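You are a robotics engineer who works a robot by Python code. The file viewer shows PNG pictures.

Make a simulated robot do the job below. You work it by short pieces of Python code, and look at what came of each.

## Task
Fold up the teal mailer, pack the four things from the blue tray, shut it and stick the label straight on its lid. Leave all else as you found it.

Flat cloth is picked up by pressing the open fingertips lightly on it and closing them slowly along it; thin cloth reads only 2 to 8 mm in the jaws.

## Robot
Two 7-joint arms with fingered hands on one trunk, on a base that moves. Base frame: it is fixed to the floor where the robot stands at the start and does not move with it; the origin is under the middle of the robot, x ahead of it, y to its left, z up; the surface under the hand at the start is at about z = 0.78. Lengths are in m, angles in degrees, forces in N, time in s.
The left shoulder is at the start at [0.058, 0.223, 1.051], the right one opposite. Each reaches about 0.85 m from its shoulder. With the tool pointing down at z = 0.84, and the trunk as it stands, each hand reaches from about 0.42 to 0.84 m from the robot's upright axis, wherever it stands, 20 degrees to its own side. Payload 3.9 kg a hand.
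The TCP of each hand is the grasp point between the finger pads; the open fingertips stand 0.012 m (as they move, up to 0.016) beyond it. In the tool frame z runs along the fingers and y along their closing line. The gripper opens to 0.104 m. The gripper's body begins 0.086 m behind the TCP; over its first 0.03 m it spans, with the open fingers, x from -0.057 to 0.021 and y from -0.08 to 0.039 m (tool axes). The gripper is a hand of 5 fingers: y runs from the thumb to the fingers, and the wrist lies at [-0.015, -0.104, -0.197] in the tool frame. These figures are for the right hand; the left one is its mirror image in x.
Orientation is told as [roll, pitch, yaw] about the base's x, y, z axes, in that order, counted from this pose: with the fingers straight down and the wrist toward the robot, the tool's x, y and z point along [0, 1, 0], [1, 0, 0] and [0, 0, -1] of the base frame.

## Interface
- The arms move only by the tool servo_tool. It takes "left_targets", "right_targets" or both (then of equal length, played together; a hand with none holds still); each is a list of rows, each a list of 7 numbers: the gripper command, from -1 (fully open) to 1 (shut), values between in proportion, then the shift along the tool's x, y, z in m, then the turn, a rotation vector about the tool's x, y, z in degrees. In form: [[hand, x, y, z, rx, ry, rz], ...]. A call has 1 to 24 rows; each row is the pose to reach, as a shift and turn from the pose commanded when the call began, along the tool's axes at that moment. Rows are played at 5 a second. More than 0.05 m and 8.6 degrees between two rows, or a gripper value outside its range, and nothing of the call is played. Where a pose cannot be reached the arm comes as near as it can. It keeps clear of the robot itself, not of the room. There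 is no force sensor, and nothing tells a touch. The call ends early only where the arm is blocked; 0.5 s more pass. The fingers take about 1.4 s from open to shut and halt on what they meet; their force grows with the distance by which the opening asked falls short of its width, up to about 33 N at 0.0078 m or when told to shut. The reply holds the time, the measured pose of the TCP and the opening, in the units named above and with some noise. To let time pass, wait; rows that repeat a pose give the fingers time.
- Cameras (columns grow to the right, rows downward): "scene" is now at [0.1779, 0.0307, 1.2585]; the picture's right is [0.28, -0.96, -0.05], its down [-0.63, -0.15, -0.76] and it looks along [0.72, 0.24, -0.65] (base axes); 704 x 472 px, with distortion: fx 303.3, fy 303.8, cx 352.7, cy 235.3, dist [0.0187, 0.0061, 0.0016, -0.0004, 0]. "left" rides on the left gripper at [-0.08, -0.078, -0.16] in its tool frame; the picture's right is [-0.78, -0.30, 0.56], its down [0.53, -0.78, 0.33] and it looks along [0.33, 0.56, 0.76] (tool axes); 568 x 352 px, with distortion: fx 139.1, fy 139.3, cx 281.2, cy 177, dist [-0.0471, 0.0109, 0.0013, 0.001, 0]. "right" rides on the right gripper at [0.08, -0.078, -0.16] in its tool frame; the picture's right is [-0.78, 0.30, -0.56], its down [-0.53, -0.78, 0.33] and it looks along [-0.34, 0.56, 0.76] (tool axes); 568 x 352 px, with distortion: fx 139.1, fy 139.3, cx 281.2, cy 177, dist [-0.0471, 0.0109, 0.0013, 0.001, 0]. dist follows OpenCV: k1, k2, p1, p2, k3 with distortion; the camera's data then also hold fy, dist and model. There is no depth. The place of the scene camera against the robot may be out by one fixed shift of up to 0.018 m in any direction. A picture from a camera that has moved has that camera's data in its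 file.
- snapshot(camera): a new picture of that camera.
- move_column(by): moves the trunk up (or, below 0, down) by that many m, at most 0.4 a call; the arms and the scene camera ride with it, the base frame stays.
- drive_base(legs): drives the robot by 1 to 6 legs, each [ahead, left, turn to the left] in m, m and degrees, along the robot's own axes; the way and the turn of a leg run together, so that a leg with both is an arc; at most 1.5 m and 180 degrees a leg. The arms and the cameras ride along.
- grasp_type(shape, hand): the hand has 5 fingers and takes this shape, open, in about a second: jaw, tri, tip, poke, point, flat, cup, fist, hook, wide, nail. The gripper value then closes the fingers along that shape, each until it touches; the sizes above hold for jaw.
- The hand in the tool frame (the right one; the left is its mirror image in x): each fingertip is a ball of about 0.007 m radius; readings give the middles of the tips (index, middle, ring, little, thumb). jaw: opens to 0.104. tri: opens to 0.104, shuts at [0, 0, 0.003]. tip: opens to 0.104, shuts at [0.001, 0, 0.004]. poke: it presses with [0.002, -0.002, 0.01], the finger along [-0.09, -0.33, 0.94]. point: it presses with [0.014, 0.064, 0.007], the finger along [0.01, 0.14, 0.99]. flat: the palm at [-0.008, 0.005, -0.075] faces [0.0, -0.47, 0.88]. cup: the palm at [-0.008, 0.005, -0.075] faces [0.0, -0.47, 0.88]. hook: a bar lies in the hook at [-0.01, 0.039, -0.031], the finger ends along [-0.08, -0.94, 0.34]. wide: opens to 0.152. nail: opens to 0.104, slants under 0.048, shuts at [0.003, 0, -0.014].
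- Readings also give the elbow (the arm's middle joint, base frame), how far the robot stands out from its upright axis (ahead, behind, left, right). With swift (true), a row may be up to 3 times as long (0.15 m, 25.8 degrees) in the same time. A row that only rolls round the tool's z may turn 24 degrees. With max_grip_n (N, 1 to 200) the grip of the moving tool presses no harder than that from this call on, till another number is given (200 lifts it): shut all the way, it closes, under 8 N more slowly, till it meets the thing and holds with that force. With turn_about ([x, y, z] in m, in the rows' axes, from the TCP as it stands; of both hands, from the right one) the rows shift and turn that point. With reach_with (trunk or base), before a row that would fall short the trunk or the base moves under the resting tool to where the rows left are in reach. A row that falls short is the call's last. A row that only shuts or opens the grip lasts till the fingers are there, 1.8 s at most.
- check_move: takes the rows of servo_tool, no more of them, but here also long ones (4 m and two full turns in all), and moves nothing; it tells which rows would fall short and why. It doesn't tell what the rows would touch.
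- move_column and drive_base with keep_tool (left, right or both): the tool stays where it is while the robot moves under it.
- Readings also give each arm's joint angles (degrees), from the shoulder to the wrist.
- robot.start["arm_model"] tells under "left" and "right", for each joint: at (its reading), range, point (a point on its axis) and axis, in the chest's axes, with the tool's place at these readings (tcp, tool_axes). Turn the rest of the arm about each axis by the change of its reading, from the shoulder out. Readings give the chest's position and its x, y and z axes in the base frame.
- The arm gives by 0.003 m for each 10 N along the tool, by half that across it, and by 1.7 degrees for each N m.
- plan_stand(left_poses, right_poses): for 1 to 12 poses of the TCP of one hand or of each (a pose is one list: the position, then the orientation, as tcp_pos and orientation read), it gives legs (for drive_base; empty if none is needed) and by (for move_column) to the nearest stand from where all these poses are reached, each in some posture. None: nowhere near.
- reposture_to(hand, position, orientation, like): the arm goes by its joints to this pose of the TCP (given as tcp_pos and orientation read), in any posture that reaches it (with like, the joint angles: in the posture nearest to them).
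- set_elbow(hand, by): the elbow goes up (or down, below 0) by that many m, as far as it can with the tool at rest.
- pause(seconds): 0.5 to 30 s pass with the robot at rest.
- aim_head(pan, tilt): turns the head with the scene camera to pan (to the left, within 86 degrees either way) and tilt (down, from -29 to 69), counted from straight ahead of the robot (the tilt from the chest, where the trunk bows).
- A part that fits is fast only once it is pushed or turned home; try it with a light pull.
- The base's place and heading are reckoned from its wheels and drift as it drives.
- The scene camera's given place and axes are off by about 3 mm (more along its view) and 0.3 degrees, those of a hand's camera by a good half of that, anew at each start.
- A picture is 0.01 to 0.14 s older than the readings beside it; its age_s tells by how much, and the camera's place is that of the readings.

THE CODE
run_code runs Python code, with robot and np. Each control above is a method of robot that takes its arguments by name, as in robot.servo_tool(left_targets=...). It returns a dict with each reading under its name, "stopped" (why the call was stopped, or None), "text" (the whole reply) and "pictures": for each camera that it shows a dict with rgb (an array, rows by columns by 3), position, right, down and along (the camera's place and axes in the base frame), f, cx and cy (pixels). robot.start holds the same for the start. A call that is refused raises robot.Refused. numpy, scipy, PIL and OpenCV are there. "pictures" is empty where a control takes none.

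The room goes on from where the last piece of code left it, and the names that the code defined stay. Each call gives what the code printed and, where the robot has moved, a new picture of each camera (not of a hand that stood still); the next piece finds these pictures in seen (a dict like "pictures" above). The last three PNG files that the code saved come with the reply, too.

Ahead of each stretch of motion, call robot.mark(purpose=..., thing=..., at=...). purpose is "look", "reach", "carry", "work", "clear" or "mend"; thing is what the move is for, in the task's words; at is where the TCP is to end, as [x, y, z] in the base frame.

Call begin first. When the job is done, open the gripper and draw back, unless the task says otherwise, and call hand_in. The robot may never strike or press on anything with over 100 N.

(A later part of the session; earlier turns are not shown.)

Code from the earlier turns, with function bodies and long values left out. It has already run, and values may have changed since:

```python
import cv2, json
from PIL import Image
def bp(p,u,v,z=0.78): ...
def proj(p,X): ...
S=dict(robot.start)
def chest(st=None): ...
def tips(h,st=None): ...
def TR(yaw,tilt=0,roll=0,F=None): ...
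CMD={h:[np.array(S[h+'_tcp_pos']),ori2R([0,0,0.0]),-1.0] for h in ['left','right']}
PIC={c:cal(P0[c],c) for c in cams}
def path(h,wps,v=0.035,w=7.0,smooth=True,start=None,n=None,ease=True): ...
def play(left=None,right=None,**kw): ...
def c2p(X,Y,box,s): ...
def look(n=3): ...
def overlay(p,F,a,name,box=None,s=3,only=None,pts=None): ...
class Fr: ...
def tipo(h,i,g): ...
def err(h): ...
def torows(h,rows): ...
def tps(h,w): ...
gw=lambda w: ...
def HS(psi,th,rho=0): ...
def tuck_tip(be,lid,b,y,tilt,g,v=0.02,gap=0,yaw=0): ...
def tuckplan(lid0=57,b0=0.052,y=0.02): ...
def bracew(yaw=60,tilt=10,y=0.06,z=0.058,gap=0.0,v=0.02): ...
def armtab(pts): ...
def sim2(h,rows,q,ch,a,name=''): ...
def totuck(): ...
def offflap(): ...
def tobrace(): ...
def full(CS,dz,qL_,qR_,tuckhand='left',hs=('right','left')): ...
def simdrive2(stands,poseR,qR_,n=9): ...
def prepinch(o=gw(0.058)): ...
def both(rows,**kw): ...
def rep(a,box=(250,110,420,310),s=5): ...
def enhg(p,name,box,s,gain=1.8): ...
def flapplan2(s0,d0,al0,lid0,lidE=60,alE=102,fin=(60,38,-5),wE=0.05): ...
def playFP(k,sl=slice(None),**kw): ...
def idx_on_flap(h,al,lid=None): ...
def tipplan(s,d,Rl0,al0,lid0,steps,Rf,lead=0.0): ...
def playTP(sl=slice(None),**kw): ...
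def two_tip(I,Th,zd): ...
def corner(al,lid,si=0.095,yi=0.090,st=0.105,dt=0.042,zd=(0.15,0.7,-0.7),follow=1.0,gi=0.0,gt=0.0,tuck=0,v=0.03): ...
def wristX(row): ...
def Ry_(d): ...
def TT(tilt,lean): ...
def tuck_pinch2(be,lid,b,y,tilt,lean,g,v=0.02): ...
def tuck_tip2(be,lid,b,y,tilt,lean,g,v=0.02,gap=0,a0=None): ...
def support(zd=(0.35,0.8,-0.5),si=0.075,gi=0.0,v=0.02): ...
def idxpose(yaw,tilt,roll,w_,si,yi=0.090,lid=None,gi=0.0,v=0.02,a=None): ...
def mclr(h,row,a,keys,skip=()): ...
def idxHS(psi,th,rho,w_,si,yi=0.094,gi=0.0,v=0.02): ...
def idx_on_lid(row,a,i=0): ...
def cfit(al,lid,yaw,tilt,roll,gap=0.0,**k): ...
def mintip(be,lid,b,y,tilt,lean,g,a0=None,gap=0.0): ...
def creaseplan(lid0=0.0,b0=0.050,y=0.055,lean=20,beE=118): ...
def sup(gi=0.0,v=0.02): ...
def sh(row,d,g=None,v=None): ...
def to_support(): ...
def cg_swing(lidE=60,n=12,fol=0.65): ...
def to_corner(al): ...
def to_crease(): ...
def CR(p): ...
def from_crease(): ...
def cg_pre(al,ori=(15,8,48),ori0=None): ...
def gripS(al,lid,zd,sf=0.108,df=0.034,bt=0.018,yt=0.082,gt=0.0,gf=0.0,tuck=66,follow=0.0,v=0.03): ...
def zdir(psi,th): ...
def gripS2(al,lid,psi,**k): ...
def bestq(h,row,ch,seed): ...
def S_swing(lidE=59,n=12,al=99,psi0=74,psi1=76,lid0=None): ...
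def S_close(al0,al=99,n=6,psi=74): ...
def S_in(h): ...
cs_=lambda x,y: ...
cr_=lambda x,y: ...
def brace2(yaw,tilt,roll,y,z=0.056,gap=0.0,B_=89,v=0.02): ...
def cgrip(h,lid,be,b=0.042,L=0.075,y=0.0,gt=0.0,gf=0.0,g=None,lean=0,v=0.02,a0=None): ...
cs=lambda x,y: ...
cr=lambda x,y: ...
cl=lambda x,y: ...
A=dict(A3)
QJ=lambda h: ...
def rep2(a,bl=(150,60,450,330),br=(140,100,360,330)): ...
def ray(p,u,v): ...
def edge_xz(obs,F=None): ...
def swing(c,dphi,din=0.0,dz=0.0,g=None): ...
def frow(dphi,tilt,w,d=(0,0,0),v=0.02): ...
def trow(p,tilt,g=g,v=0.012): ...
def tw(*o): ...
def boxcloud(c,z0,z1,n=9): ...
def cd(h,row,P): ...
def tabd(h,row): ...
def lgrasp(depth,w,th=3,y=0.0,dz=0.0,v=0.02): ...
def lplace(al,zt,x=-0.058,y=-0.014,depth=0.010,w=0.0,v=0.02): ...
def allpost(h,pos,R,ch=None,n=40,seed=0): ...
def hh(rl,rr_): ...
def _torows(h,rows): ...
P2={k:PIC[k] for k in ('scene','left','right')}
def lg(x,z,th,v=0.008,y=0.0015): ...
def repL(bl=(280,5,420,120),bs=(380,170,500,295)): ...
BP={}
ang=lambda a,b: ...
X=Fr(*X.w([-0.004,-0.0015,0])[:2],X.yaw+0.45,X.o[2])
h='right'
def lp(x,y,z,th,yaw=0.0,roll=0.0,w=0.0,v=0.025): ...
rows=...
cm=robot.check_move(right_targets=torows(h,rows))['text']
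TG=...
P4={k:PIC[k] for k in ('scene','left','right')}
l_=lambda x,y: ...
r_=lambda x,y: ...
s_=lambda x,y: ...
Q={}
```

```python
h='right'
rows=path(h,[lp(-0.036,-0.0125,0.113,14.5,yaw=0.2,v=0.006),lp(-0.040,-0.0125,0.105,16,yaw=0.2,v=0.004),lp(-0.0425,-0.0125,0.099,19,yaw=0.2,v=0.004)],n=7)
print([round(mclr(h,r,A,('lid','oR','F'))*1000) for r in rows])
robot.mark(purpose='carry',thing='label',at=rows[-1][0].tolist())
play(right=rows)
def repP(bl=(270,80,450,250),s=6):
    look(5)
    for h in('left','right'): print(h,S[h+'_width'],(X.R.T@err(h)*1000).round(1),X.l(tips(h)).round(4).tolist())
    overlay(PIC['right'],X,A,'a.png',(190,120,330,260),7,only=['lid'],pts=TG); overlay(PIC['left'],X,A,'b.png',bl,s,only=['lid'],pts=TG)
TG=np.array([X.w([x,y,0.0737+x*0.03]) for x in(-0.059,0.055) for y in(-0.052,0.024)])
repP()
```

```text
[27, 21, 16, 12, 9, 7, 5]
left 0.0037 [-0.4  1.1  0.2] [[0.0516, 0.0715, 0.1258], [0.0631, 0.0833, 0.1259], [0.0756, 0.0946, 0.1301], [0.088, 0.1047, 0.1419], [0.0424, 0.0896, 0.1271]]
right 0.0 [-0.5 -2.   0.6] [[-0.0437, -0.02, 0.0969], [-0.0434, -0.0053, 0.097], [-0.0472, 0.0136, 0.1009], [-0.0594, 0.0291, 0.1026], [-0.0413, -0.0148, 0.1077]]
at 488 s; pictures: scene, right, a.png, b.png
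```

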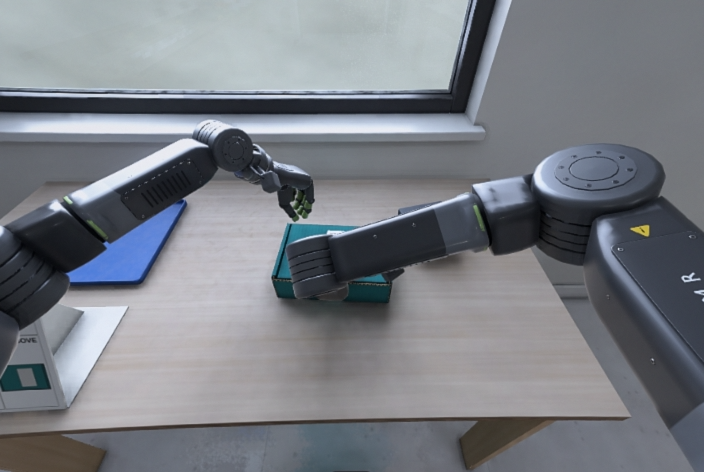

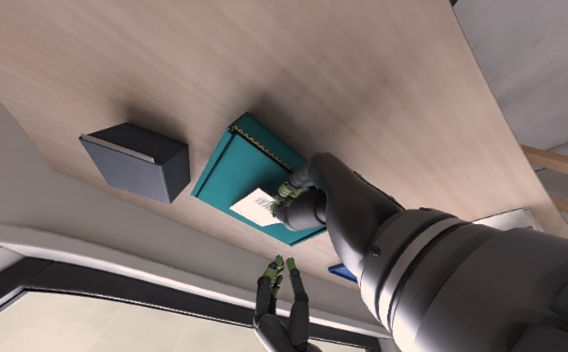

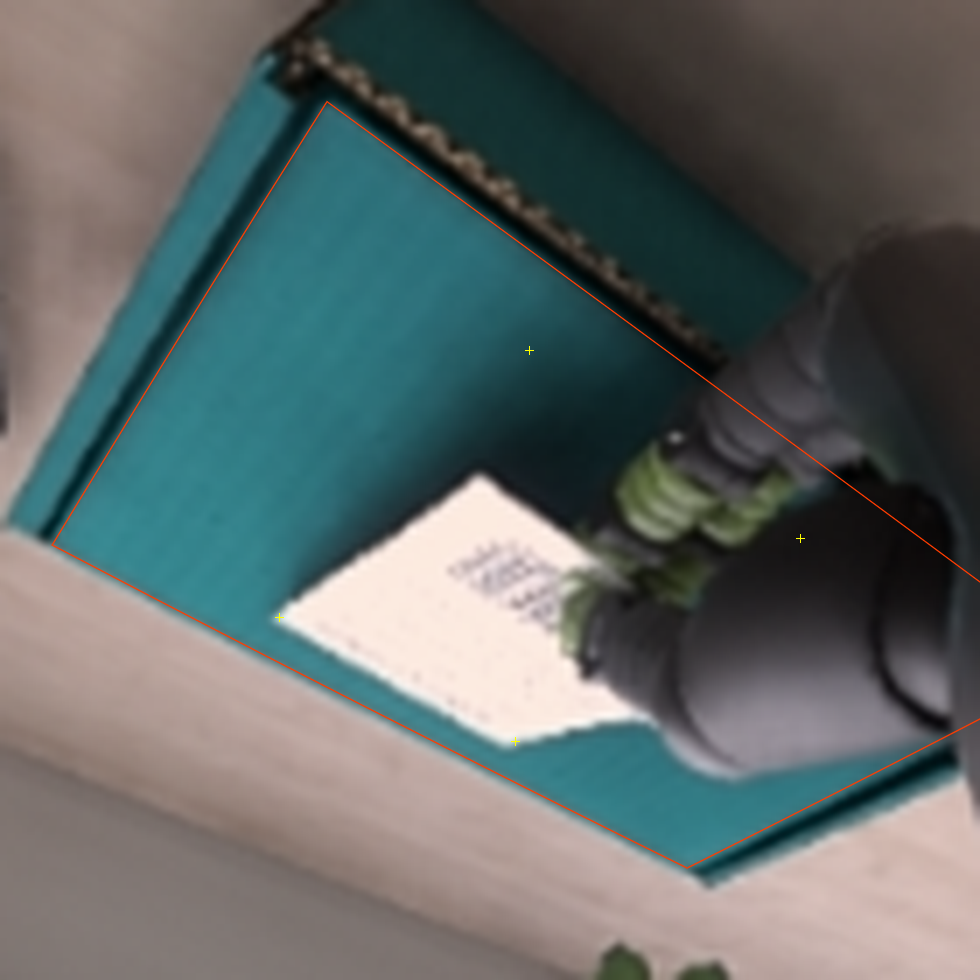

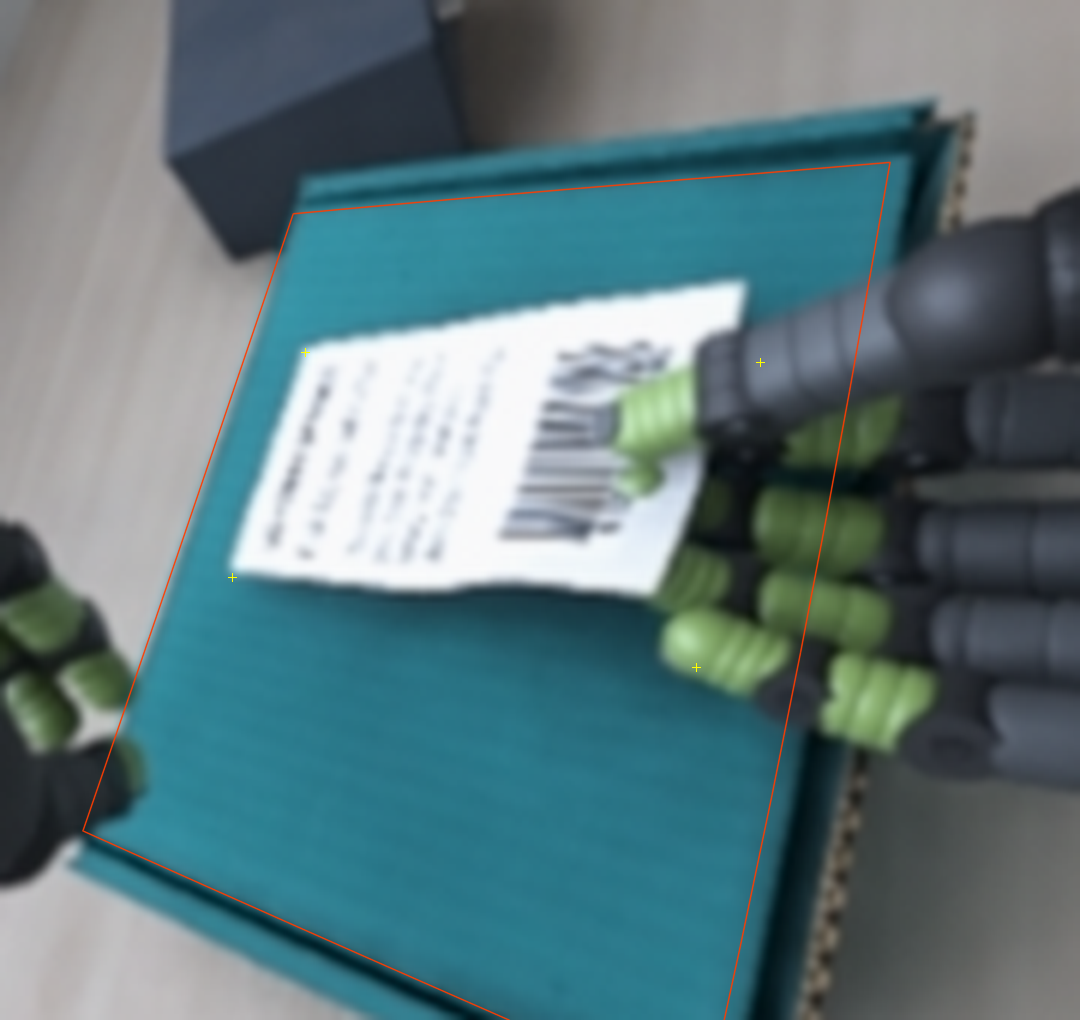

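```python
def lidz(x): return 0.0737+0.03*x
def dab(x,y,dz,yaw=-70,w=0.036,v=0.02,roll=0.0,tilt=-1.5):
    g=gw(w); Rl=Ry_(-1.7)@TR(yaw,tilt,roll); t=np.array([Rl@tipo('left',i,g) for i in range(5)]); c=(t[0]+t[1]+2*t[4])/4
    p=np.array([x-c[0],y-c[1],0.0]); p[2]=max(lidz(p[0]+ti[0])+0.008-ti[2] for ti in t[[0,1,2,4]])+dz
    return (X.w(p),X.R@Rl,g,v)
for tl in (-3,-1.5,0,1.5,3):
    d=dab(0.038,-0.014,0,tilt=tl); t=tps('left',d); print(tl,np.c_[t[:,:2],t[:,2]-lidz(t[:,0])].round(4).tolist())
```

```text
-3 [[0.0399, -0.0402, 0.0084], [0.0561, -0.035, 0.008], [0.0715, -0.0299, 0.012], [0.0855, -0.0258, 0.0264], [0.028, 0.0096, 0.0121]]
-1.5 [[0.0399, -0.0403, 0.0084], [0.0561, -0.0351, 0.008], [0.0715, -0.0299, 0.012], [0.0853, -0.0254, 0.0264], [0.028, 0.0097, 0.0107]]
0 [[0.0399, -0.0403, 0.0084], [0.0561, -0.0351, 0.008], [0.0714, -0.0298, 0.012], [0.0852, -0.0249, 0.0264], [0.028, 0.0097, 0.0094]]
1.5 [[0.0398, -0.0403, 0.0083], [0.056, -0.0351, 0.008], [0.0714, -0.0297, 0.012], [0.085, -0.0245, 0.0264], [0.0281, 0.0097, 0.008]]
3 [[0.0398, -0.0403, 0.0097], [0.056, -0.0351, 0.0094], [0.0713, -0.0296, 0.0134], [0.0848, -0.024, 0.0278], [0.0281, 0.0097, 0.008]]
at 488 s; pictures: none, as the robot has not moved
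```

```python
h='left'
D=lambda x,y,dz,**k:dab(x,y,dz,**{**dict(yaw=-70,tilt=1.5,w=0.036),**k})
rows=path(h,[D(0.034,0.0,0.028,v=0.025),D(0.033,-0.014,0.010,v=0.012),D(0.033,-0.014,-0.002,v=0.005)])
sim2(h,rows,QJ(h),chest(),A,'pin'); print(min(hh(r,CMD['right']) for r in rows),tps(h,rows[-1]).round(3).tolist())
cm=robot.check_move(left_targets=torows(h,rows))['text']; print(cm[:100])
if cm.startswith('every row'):
    robot.mark(purpose='work',thing='label',at=rows[-1][0].tolist())
    play(left=rows)
    repP(bl=(230,100,450,300),s=5)
```

```text
l pin             9 rows e0 margin 42 arm-card 15 arm-table 24 arm-lid 16 hand-card 26 hand-disp 13 dq 8 [ 74  19 -72  63  91 -59 -39] elbow [0.08 0.25 0.27]
(48, 'cam', 'wrist') [[0.035, -0.04, 0.081], [0.051, -0.035, 0.081], [0.066, -0.03, 0.086], [0.08, -0.025, 0.101], [0.023, 0.01, 0.08]]
every row is in reach
left fingertips at the last pose, as now bent (base frame): [[0.786, 0.026, 0.
left 0.0343 [-0.2 -0.2  3.3] [[0.0341, -0.0392, 0.0836], [0.0509, -0.0336, 0.0842], [0.0655, -0.029, 0.0887], [0.0801, -0.0251, 0.1018], [0.023, 0.0086, 0.0832]]
right 0.0 [-0.8 -2.   0.2] [[-0.0435, -0.0216, 0.0979], [-0.0436, -0.0054, 0.0966], [-0.0474, 0.0136, 0.1005], [-0.0595, 0.0291, 0.1023], [-0.0418, -0.0148, 0.1068]]
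at 490 s; pictures: scene, left, a.png, b.png
```

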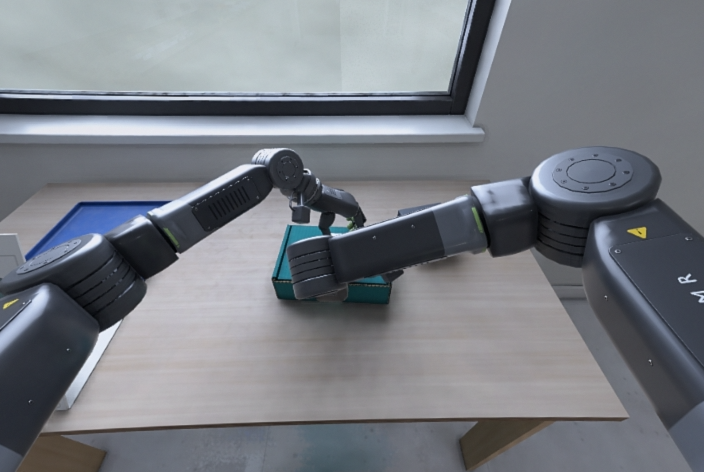

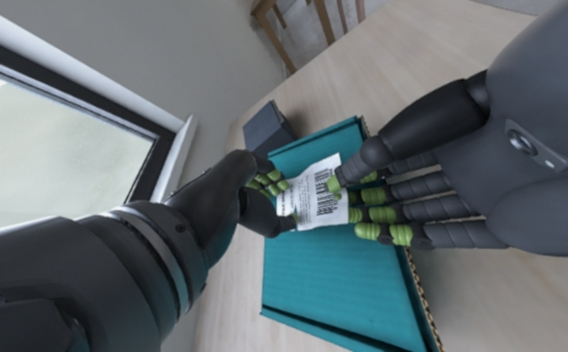

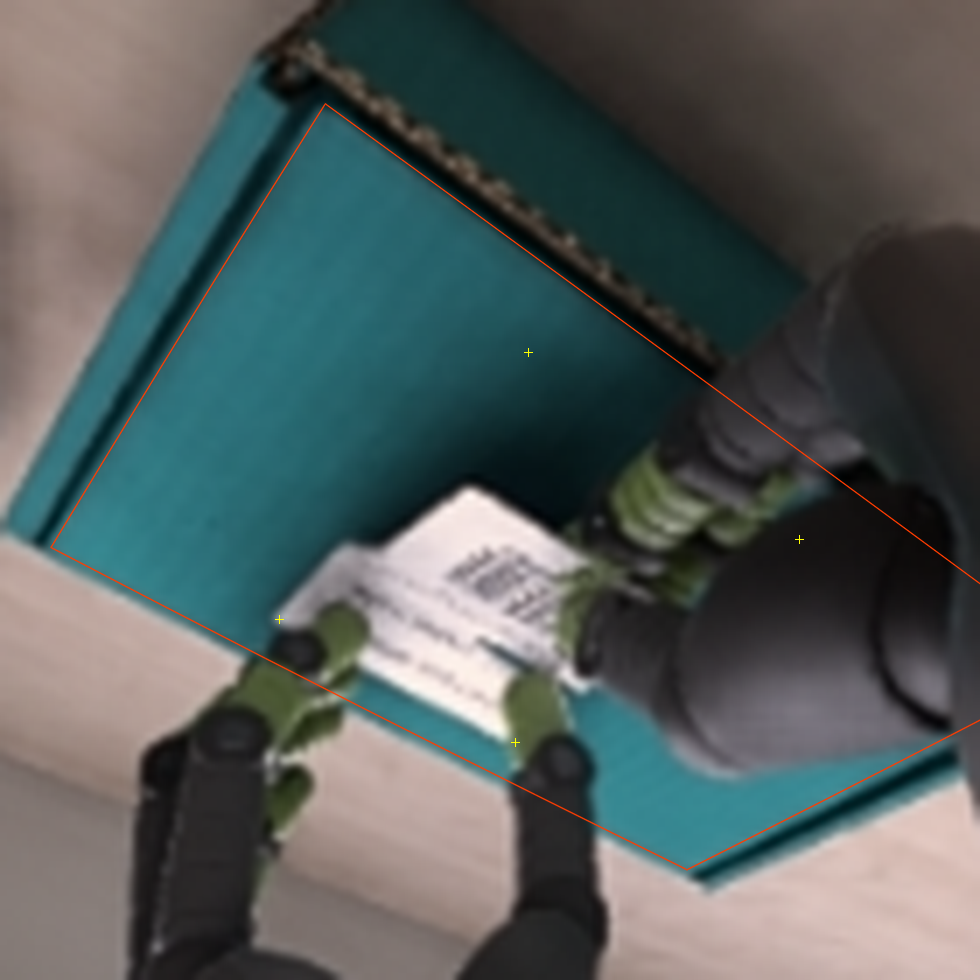

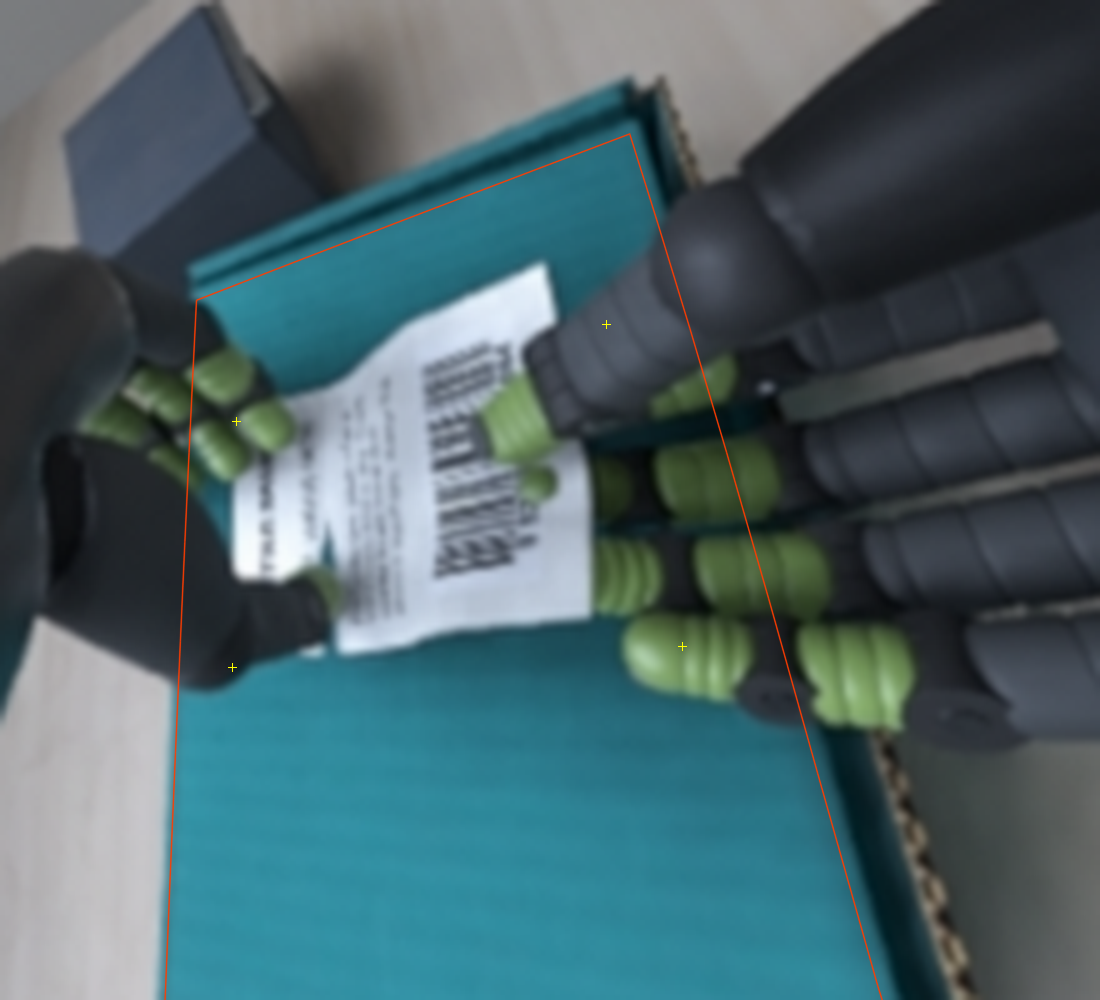

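```python
h='right'
rr=[lp(-0.0425,-0.0125,0.101,19,w=0.008,yaw=0.2),lp(-0.043,-0.0125,0.1035,19,w=0.014,yaw=0.2),lp(-0.049,-0.0125,0.104,19,w=0.014,yaw=0.2),lp(-0.058,-0.0125,0.104,19,w=0.014,yaw=0.2),lp(-0.070,-0.013,0.105,19,w=0.014,yaw=0.2),lp(-0.084,-0.016,0.108,19,w=0.014,yaw=1),lp(-0.092,-0.02,0.111,19,w=0.014,yaw=2)]
print([round(mclr(h,r,A,('lid','oR','F'))*1000) for r in rr])
robot.mark(purpose='clear',thing='label',at=rr[-1][0].tolist())
play(right=[r[:3] for r in rr],left=[D(0.033,-0.014,-0.0005)[:3]])
repP(bl=(230,100,450,300),s=5)
```

```text
[5, 6, 6, 6, 7, 14, 19]
left 0.0361 [ 0.1 -0.2  1.7] [[0.0345, -0.0392, 0.0834], [0.0512, -0.0335, 0.084], [0.0659, -0.0289, 0.0885], [0.0804, -0.025, 0.1016], [0.0227, 0.0096, 0.0838]]
right 0.0157 [-0.7 -1.1 -0.2] [[-0.0966, -0.0274, 0.0972], [-0.0981, -0.0097, 0.0975], [-0.1021, 0.0063, 0.0988], [-0.1142, 0.0205, 0.1018], [-0.0884, -0.0209, 0.125]]
at 492 s; pictures: scene, right, a.png, b.png
```

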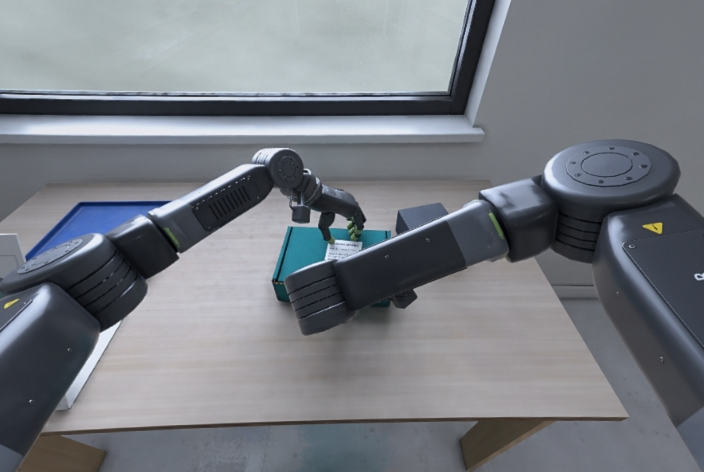

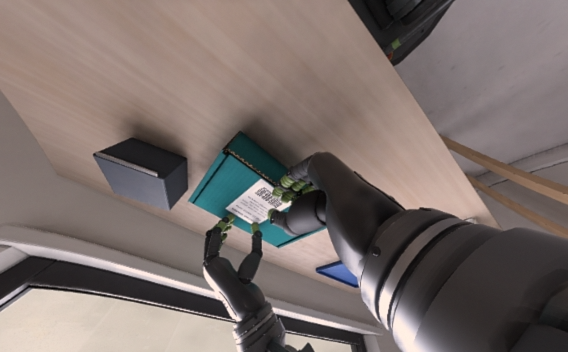

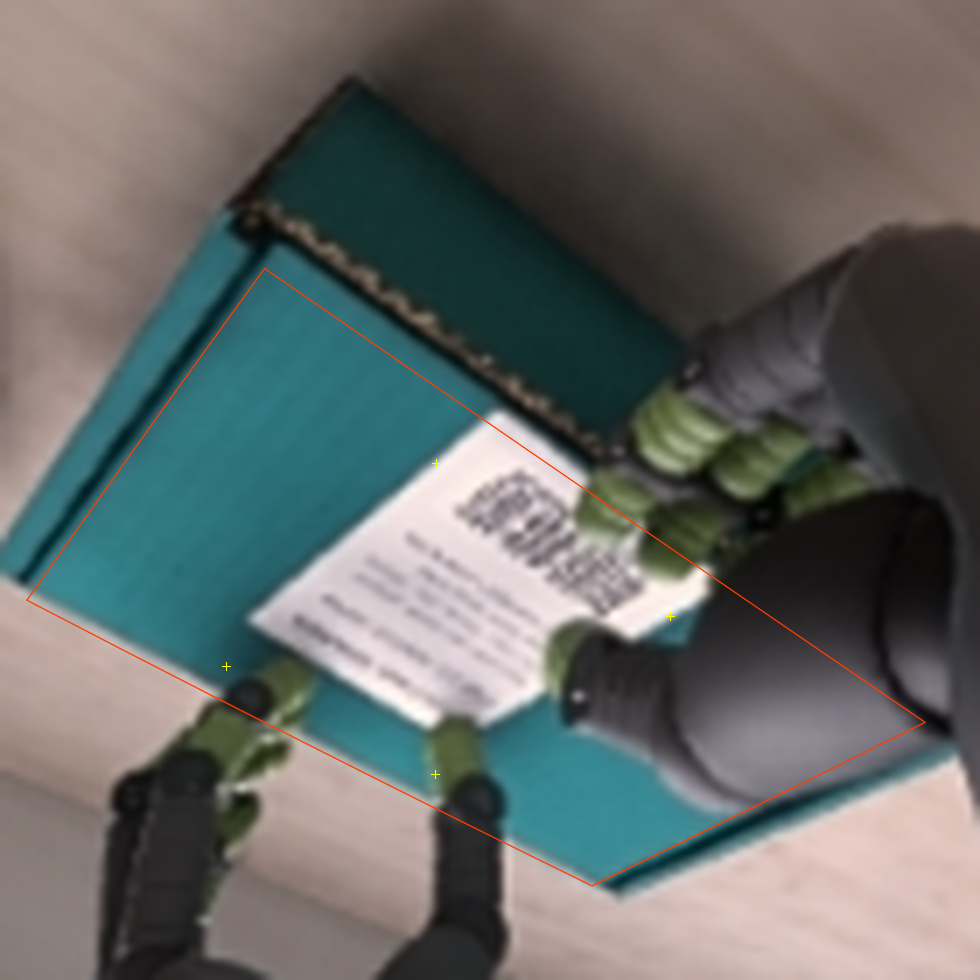

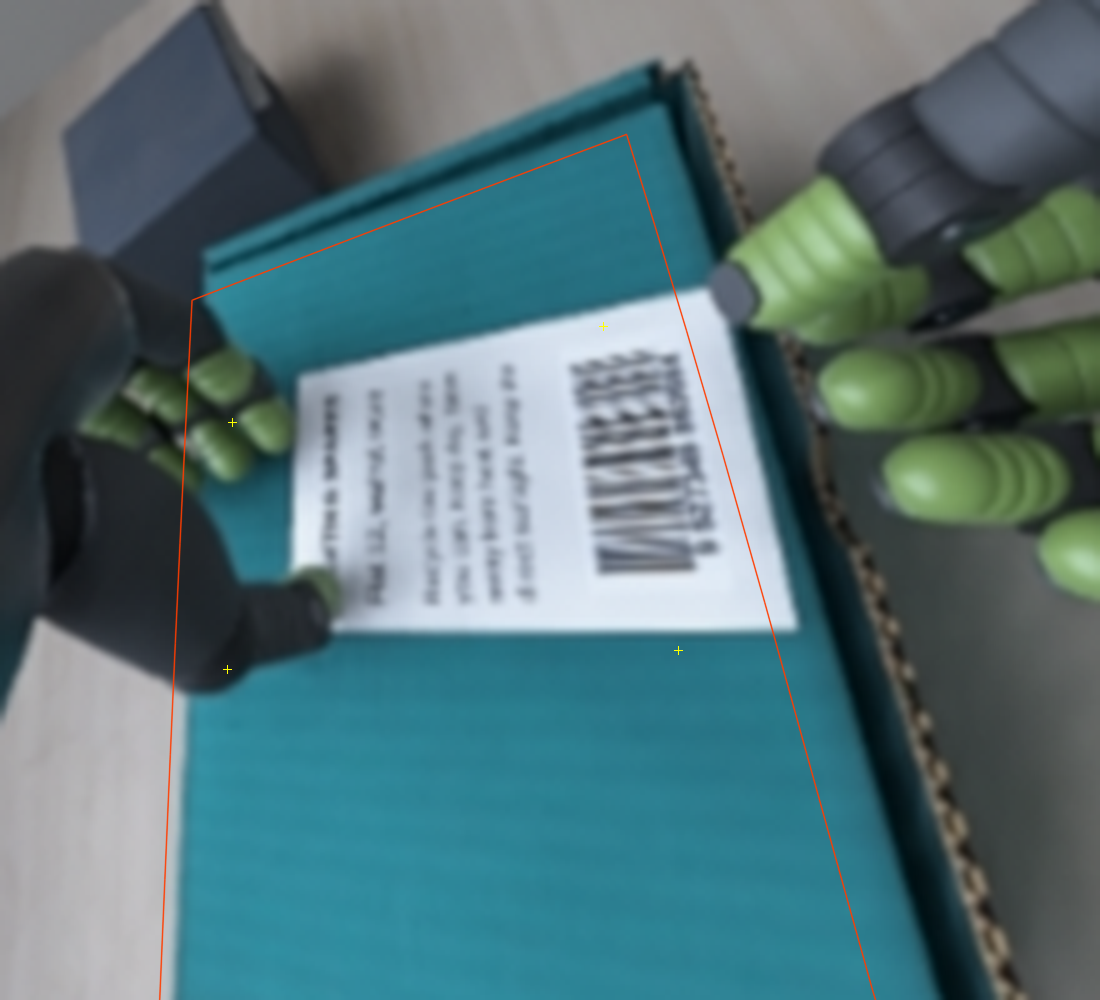

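```python
P5={k:PIC[k] for k in ('scene','left','right')}
def rectF(p,name,F,x0,x1,y0,y1,res=0.00025,zf=lambda x:0.0737+0.03*x):
    xs=np.arange(x1,x0,-res); ys=np.arange(y1,y0,-res); Yy,Xx=np.meshgrid(ys,xs)
    uv=proj(p,F.w(np.stack([Xx.ravel(),Yy.ravel(),zf(Xx.ravel())],1))).astype(np.float32)
    im=np.ascontiguousarray(cv2.remap(p['rgb'],uv[:,0].reshape(Xx.shape),uv[:,1].reshape(Xx.shape),cv2.INTER_CUBIC))
    im=np.clip(im.astype(float)*1.25,0,255).astype(np.uint8)
    for x in np.arange(np.ceil(x0/0.02)*0.02,x1,0.02):
        r=int(round((x1-x)/res)); cv2.line(im,(0,r),(14,r),(255,255,0),1); cv2.putText(im,'%.2f'%x,(16,r+4),0,0.4,(255,255,0),1)
    for y in np.arange(np.ceil(y0/0.02)*0.02,y1,0.02):
        c=int(round((y1-y)/res)); cv2.line(im,(c,0),(c,14),(255,255,0),1); cv2.putText(im,'%.2f'%y,(c-15,26),0,0.4,(255,255,0),1)
    Image.fromarray(im).save(name); return lambda c,r:np.array([x1-r*res,y1-c*res])
px=rectF(P5['left'],'b.png',X,-0.11,0.10,-0.145,0.135); rectF(P5['right'],'a.png',X,-0.11,0.10,-0.145,0.135)
```

```text
at 492 s; pictures: b.png, a.png
```

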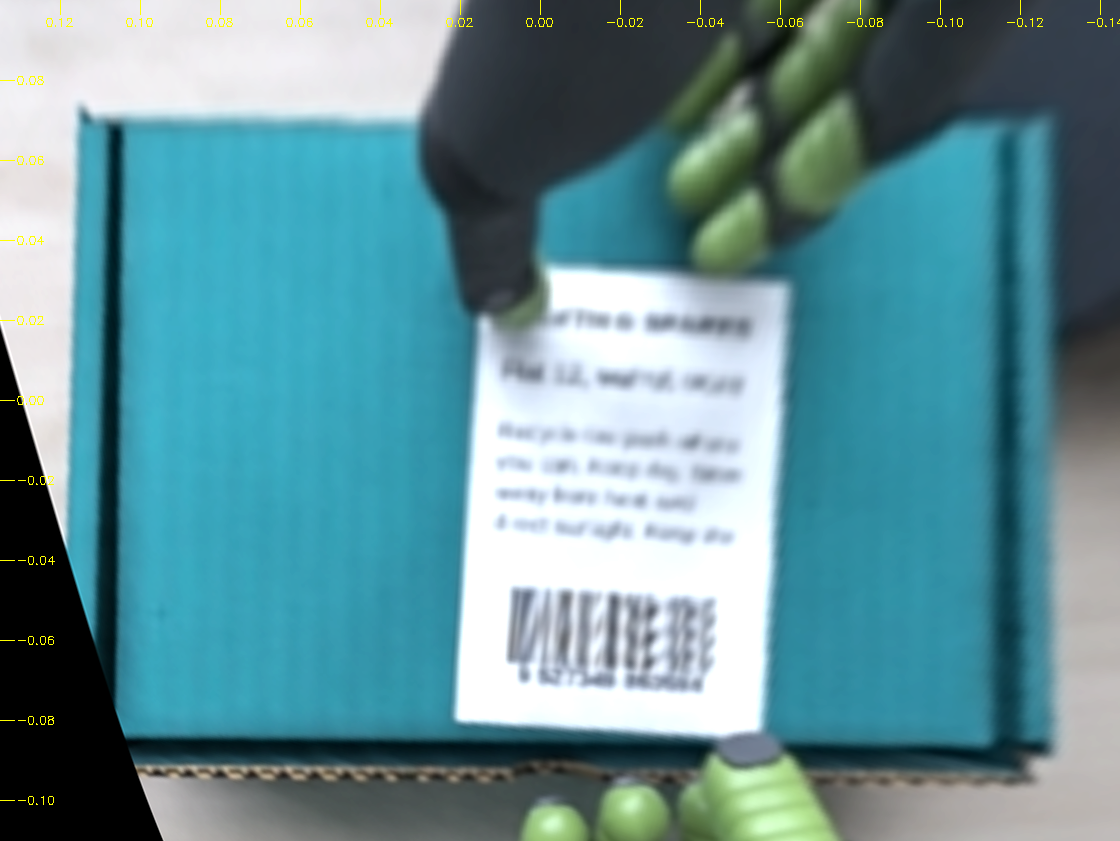

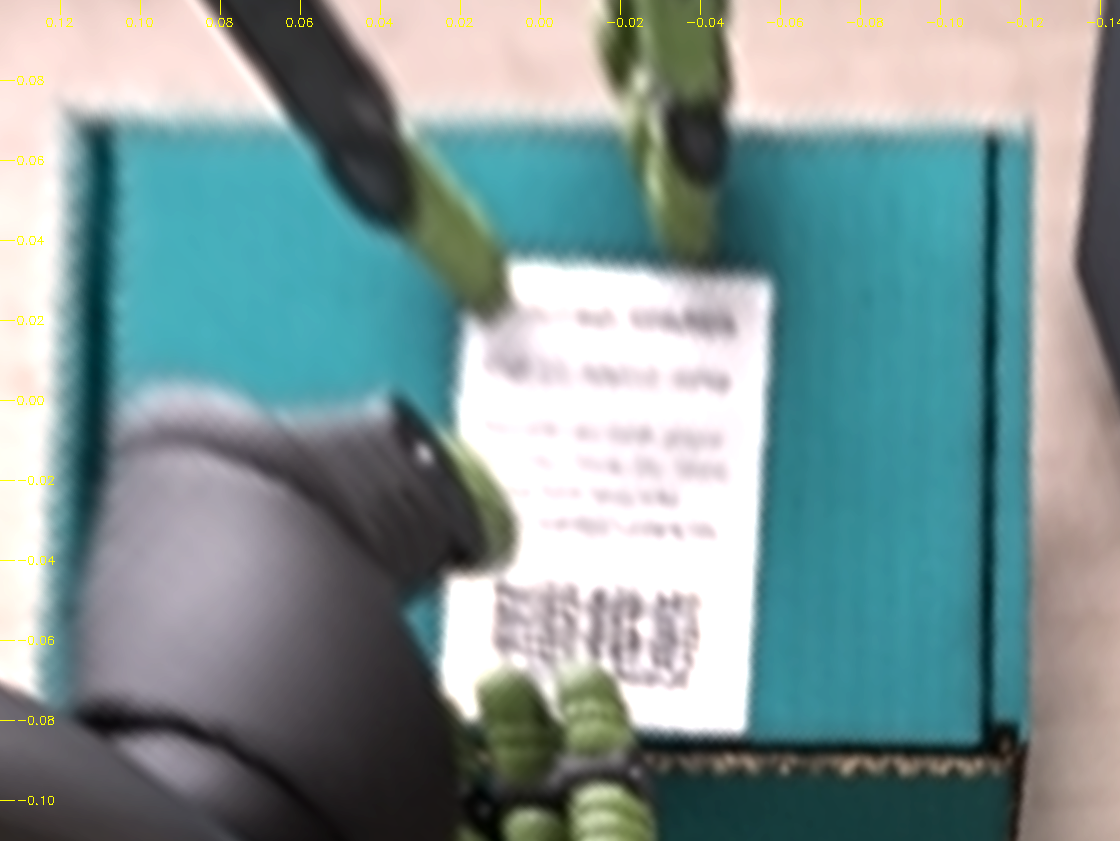

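```python
h='left'
rows=[D(0.031,-0.014,0.006),D(0.020,-0.017,0.008),D(0.009,-0.0195,0.006),D(0.008,-0.02,0.002),D(0.008,-0.02,0.0),D(0.008,-0.02,0.0),D(0.0105,-0.02,0.0,yaw=-69.6),D(0.013,-0.02,0.0,yaw=-69.2),D(0.015,-0.02,0.0,yaw=-68.8)]
print(tps(h,rows[4]).round(3).tolist(),min(hh(r,CMD['right']) for r in rows))
robot.mark(purpose='mend',thing='label',at=rows[-1][0].tolist())
play(left=[r[:3] for r in rows])
look(5)
print((X.R.T@err(h)*1000).round(1),X.l(tips(h)).round(4).tolist())
rectF(PIC['left'],'b.png',X,-0.11,0.10,-0.145,0.135); rectF(PIC['right'],'a.png',X,-0.11,0.10,-0.145,0.135)
```

```text
[[0.01, -0.046, 0.082], [0.026, -0.041, 0.082], [0.041, -0.036, 0.087], [0.055, -0.031, 0.102], [-0.002, 0.004, 0.082]] (67, 'th0.33', 'th1.00')
[0.1 0.1 1.8] [[0.0168, -0.0449, 0.0833], [0.0335, -0.039, 0.0839], [0.048, -0.0343, 0.0884], [0.0625, -0.0302, 0.1015], [0.006, 0.0031, 0.0848]]
at 494 s; pictures: scene, left, b.png, a.png
```

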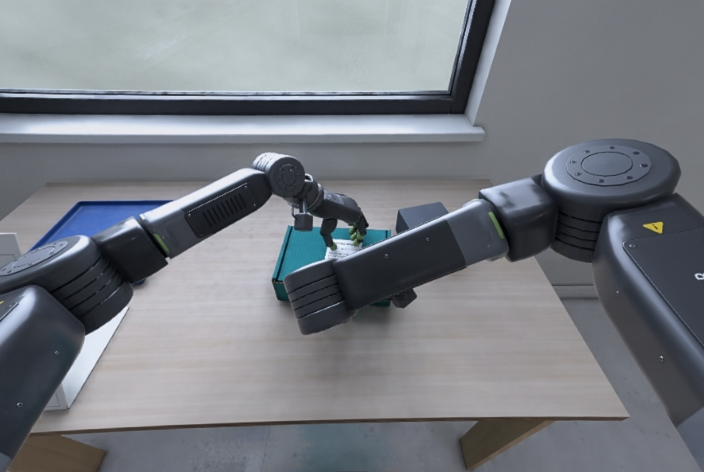

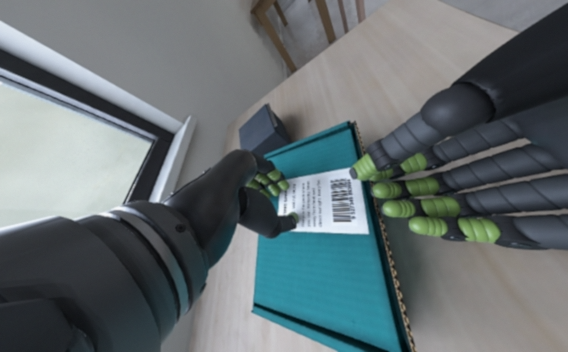

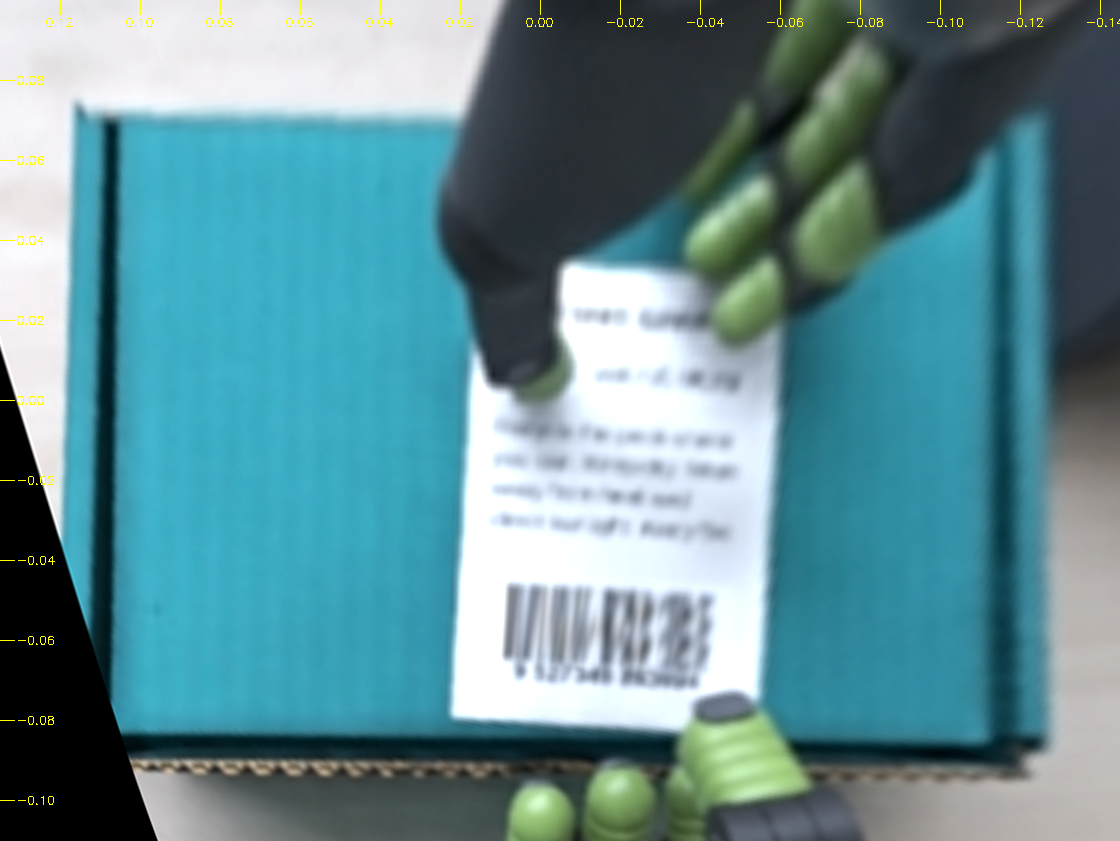

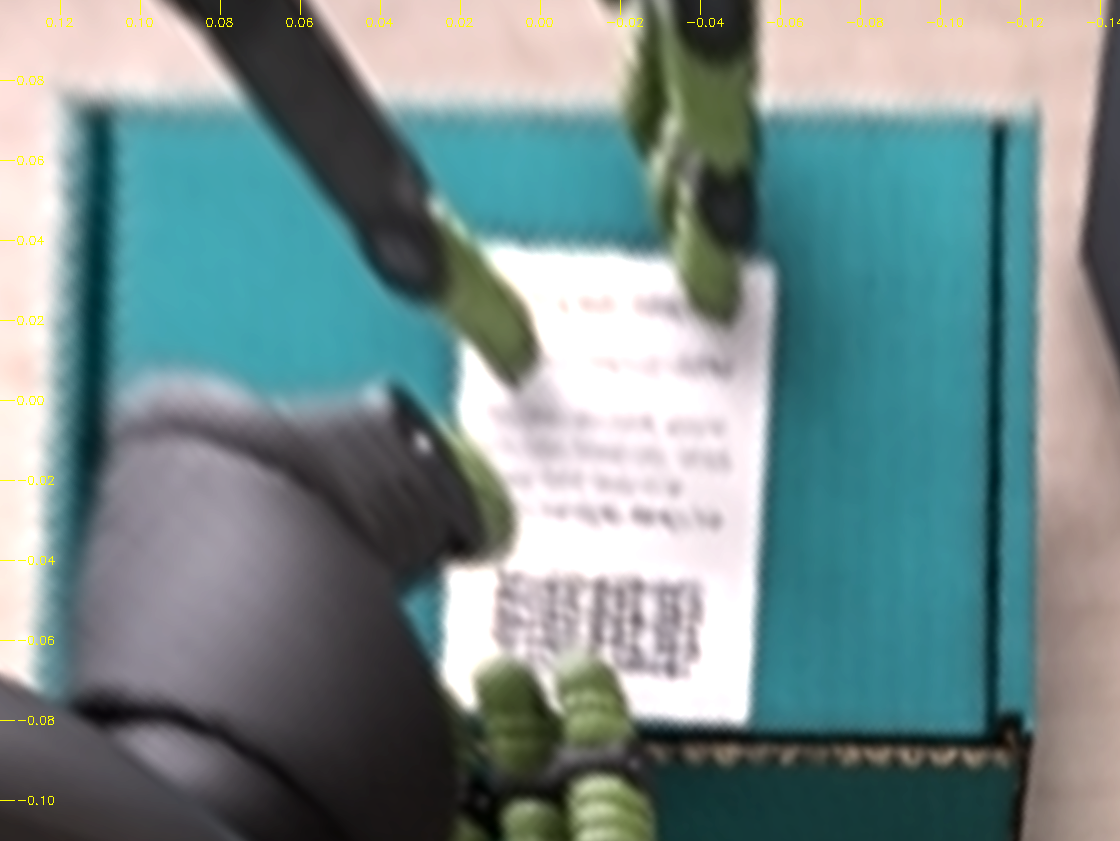

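```python
h='left'
rows=[D(0.011,-0.02,0.003,yaw=-69.5),D(0.004,-0.02,0.002),D(0.003,-0.02,-0.0018)]
robot.mark(purpose='mend',thing='label',at=D(0.012,-0.02,-0.0018)[0].tolist())
play(left=[r[:3] for r in rows])
look(3); print((X.R.T@err(h)*1000).round(1),S['left_width'],X.l(tips(h)).round(4).tolist())
rows=[D(0.006,-0.02,-0.0018,yaw=-69.6),D(0.009,-0.02,-0.0018,yaw=-69.1),D(0.012,-0.02,-0.0018,yaw=-68.6)]
play(left=[r[:3] for r in rows])
look(5)
print((X.R.T@err(h)*1000).round(1),S['left_width'],X.l(tips(h)).round(4).tolist())
rectF(PIC['left'],'b.png',X,-0.11,0.10,-0.145,0.135); rectF(PIC['right'],'a.png',X,-0.11,0.10,-0.145,0.135)
```

```text
[-0.8  0.2  4.2] 0.0337 [[0.0035, -0.0448, 0.0836], [0.0203, -0.0392, 0.0842], [0.0349, -0.0347, 0.0887], [0.0495, -0.0309, 0.1018], [-0.0066, 0.0041, 0.084]]
[-1.6  0.2  3. ] 0.0353 [[0.0124, -0.0448, 0.0827], [0.029, -0.0387, 0.0834], [0.0435, -0.0337, 0.0879], [0.0579, -0.0295, 0.1011], [-0.0031, 0.0034, 0.0822]]
at 497 s; pictures: scene, left, b.png, a.png
```

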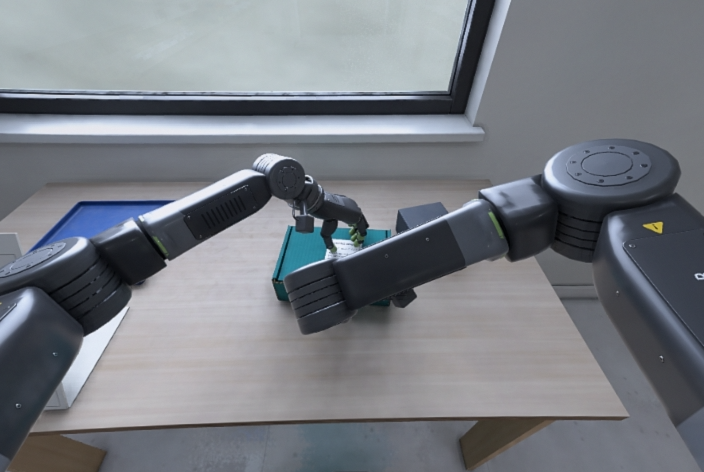

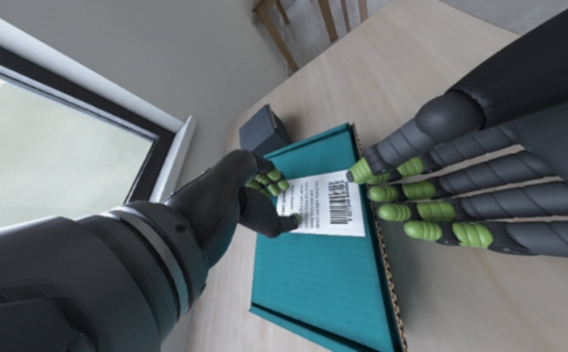

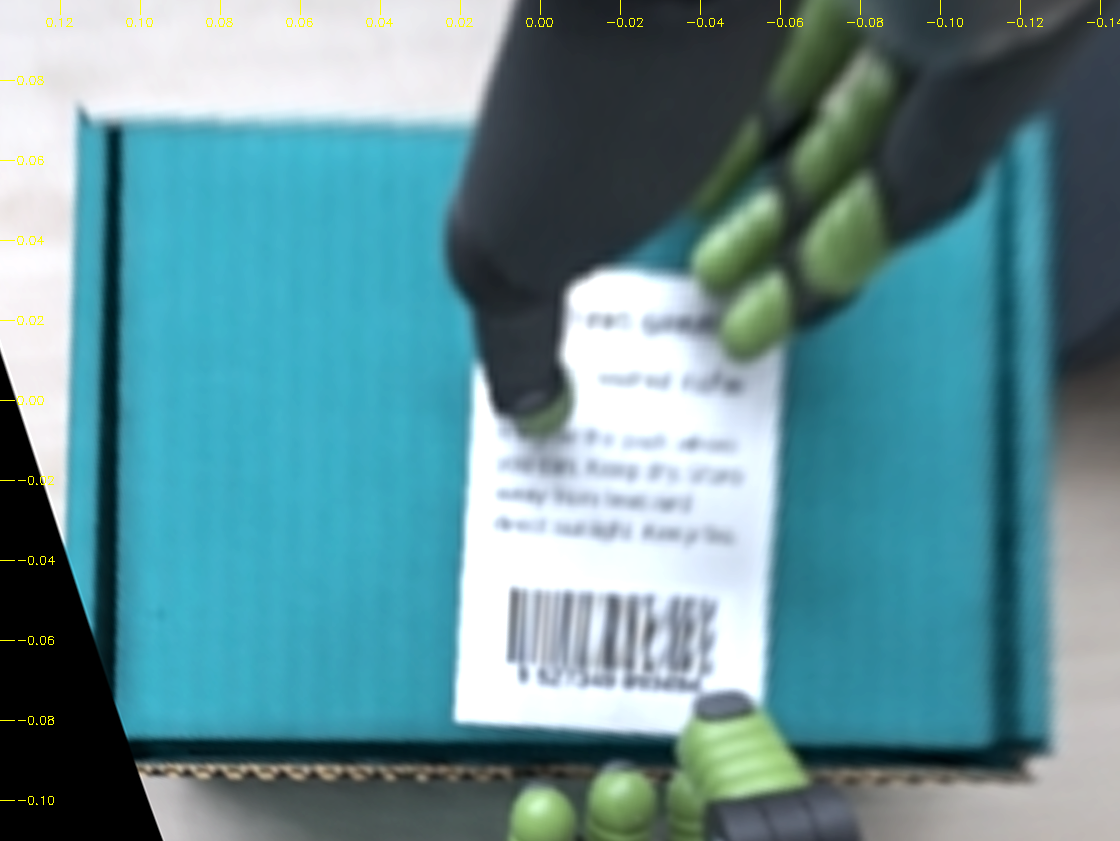

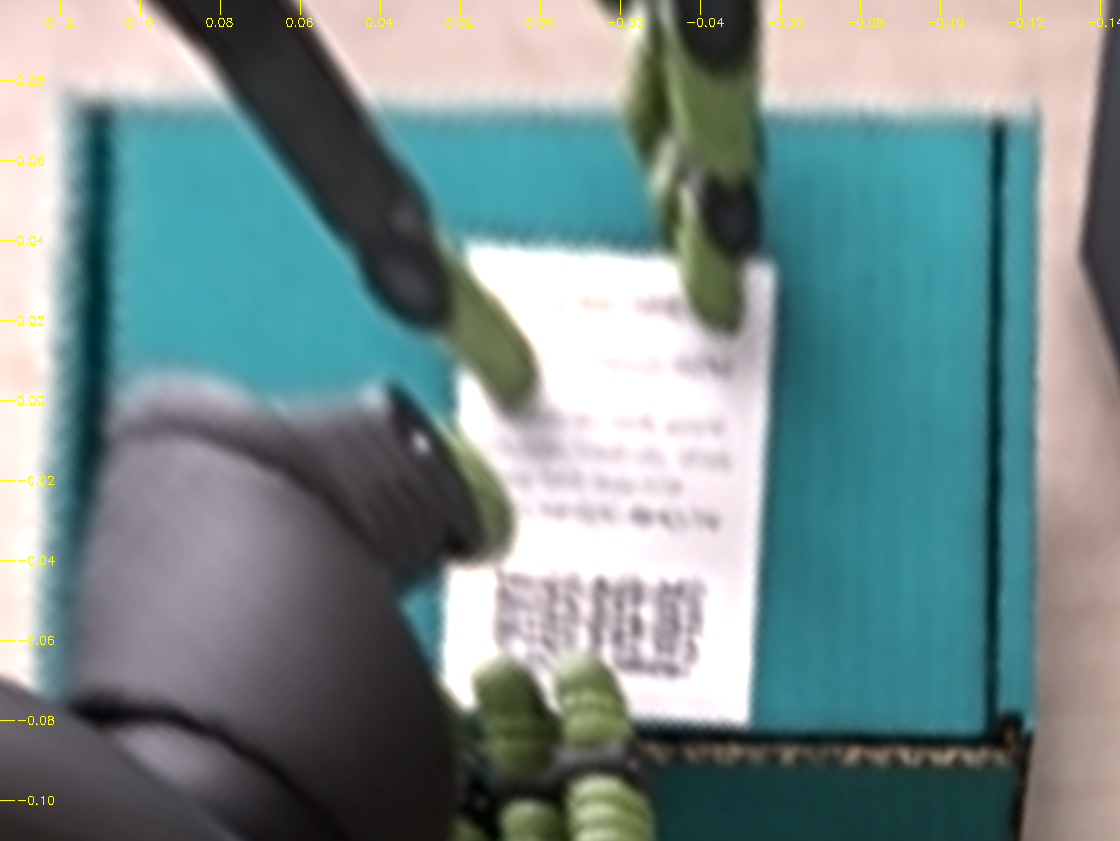

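```python
h='left'
def D2(x,dz,w=0.038,yaw=-84):
    # thumb and index both at x, centred on the label's axis
    y=-0.0195-0.0576*(x+0.024)
    return dab(x+0.0045,y,dz,yaw=yaw,tilt=0.8,w=w)
lr=[D(0.011,-0.02,0.003,yaw=-69)[:3],dab(0.018,-0.021,0.007,yaw=-76,tilt=1,w=0.038)[:3]]
for x,dz in ((0.021,-0.0018),(-0.003,-0.0018),(-0.027,-0.002),(-0.051,-0.0023),(-0.071,-0.0025)):
    lr+=[D2(x,0.007)[:3],D2(x,0.002)[:3],D2(x,dz)[:3],D2(x,dz)[:3],D2(x,0.005)[:3]]
    print(tps(h,D2(x,dz))[[0,1,4]].round(3).tolist())
RC=(X.w([-0.15,-0.21,0.16]),X.R@HS(25,15,85),-1.0,0.03)
rr=path('right',[lp(-0.115,-0.04,0.125,19,w=0.025,yaw=4,v=0.02),RC])
sim2('right',rr,QJ('right'),chest(),A,'clear'); sim2('left',lr,QJ('left'),chest(),A,'dabs')
print(min(hh(l,rr[min(i,len(rr)-1)]) for i,l in enumerate(lr)),[round(mclr('right',r,A,('lid','oR','F'))*1000) for r in rr])
cm=robot.check_move(left_targets=torows(h,lr[:24]),right_targets=torows('right',(rr+[rr[-1]]*24)[:24]))['text']; print(cm[:100])
```

```text
[[0.021, -0.049, 0.081], [0.038, -0.048, 0.081], [0.021, 0.004, 0.081]]
[[-0.003, -0.048, 0.08], [0.014, -0.047, 0.08], [-0.003, 0.006, 0.08]]
[[-0.027, -0.046, 0.079], [-0.01, -0.045, 0.079], [-0.027, 0.007, 0.08]]
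[[-0.051, -0.045, 0.078], [-0.034, -0.044, 0.078], [-0.051, 0.008, 0.079]]
[[-0.071, -0.044, 0.077], [-0.054, -0.043, 0.078], [-0.071, 0.01, 0.078]]
r clear           9 rows e30 margin 2 arm-card 44 arm-table 24 arm-lid 22 hand-card 40 hand-disp 17 dq 9 [ 112   56 -129  142   35  -62  -98] elbow [-0.04 -0.54  0.43]
l dabs           27 rows e0 margin 37 arm-card 15 arm-table 24 arm-lid 16 hand-card 29 hand-disp 12 dq 13 [ 71  29 -74  86  92 -62 -38] elbow [0.06 0.31 0.27]
(73, 'cam', 'th0.39') [25, 38, 44, 49, 54, 65, 82, 104, 114]
right hand would fall short: row 8, 9, 10, 11, 12, 13, 14, 15, 16, 17, 18, 19, 20, 21, 22, 23, 24 (r
at 497 s; pictures: scene
```

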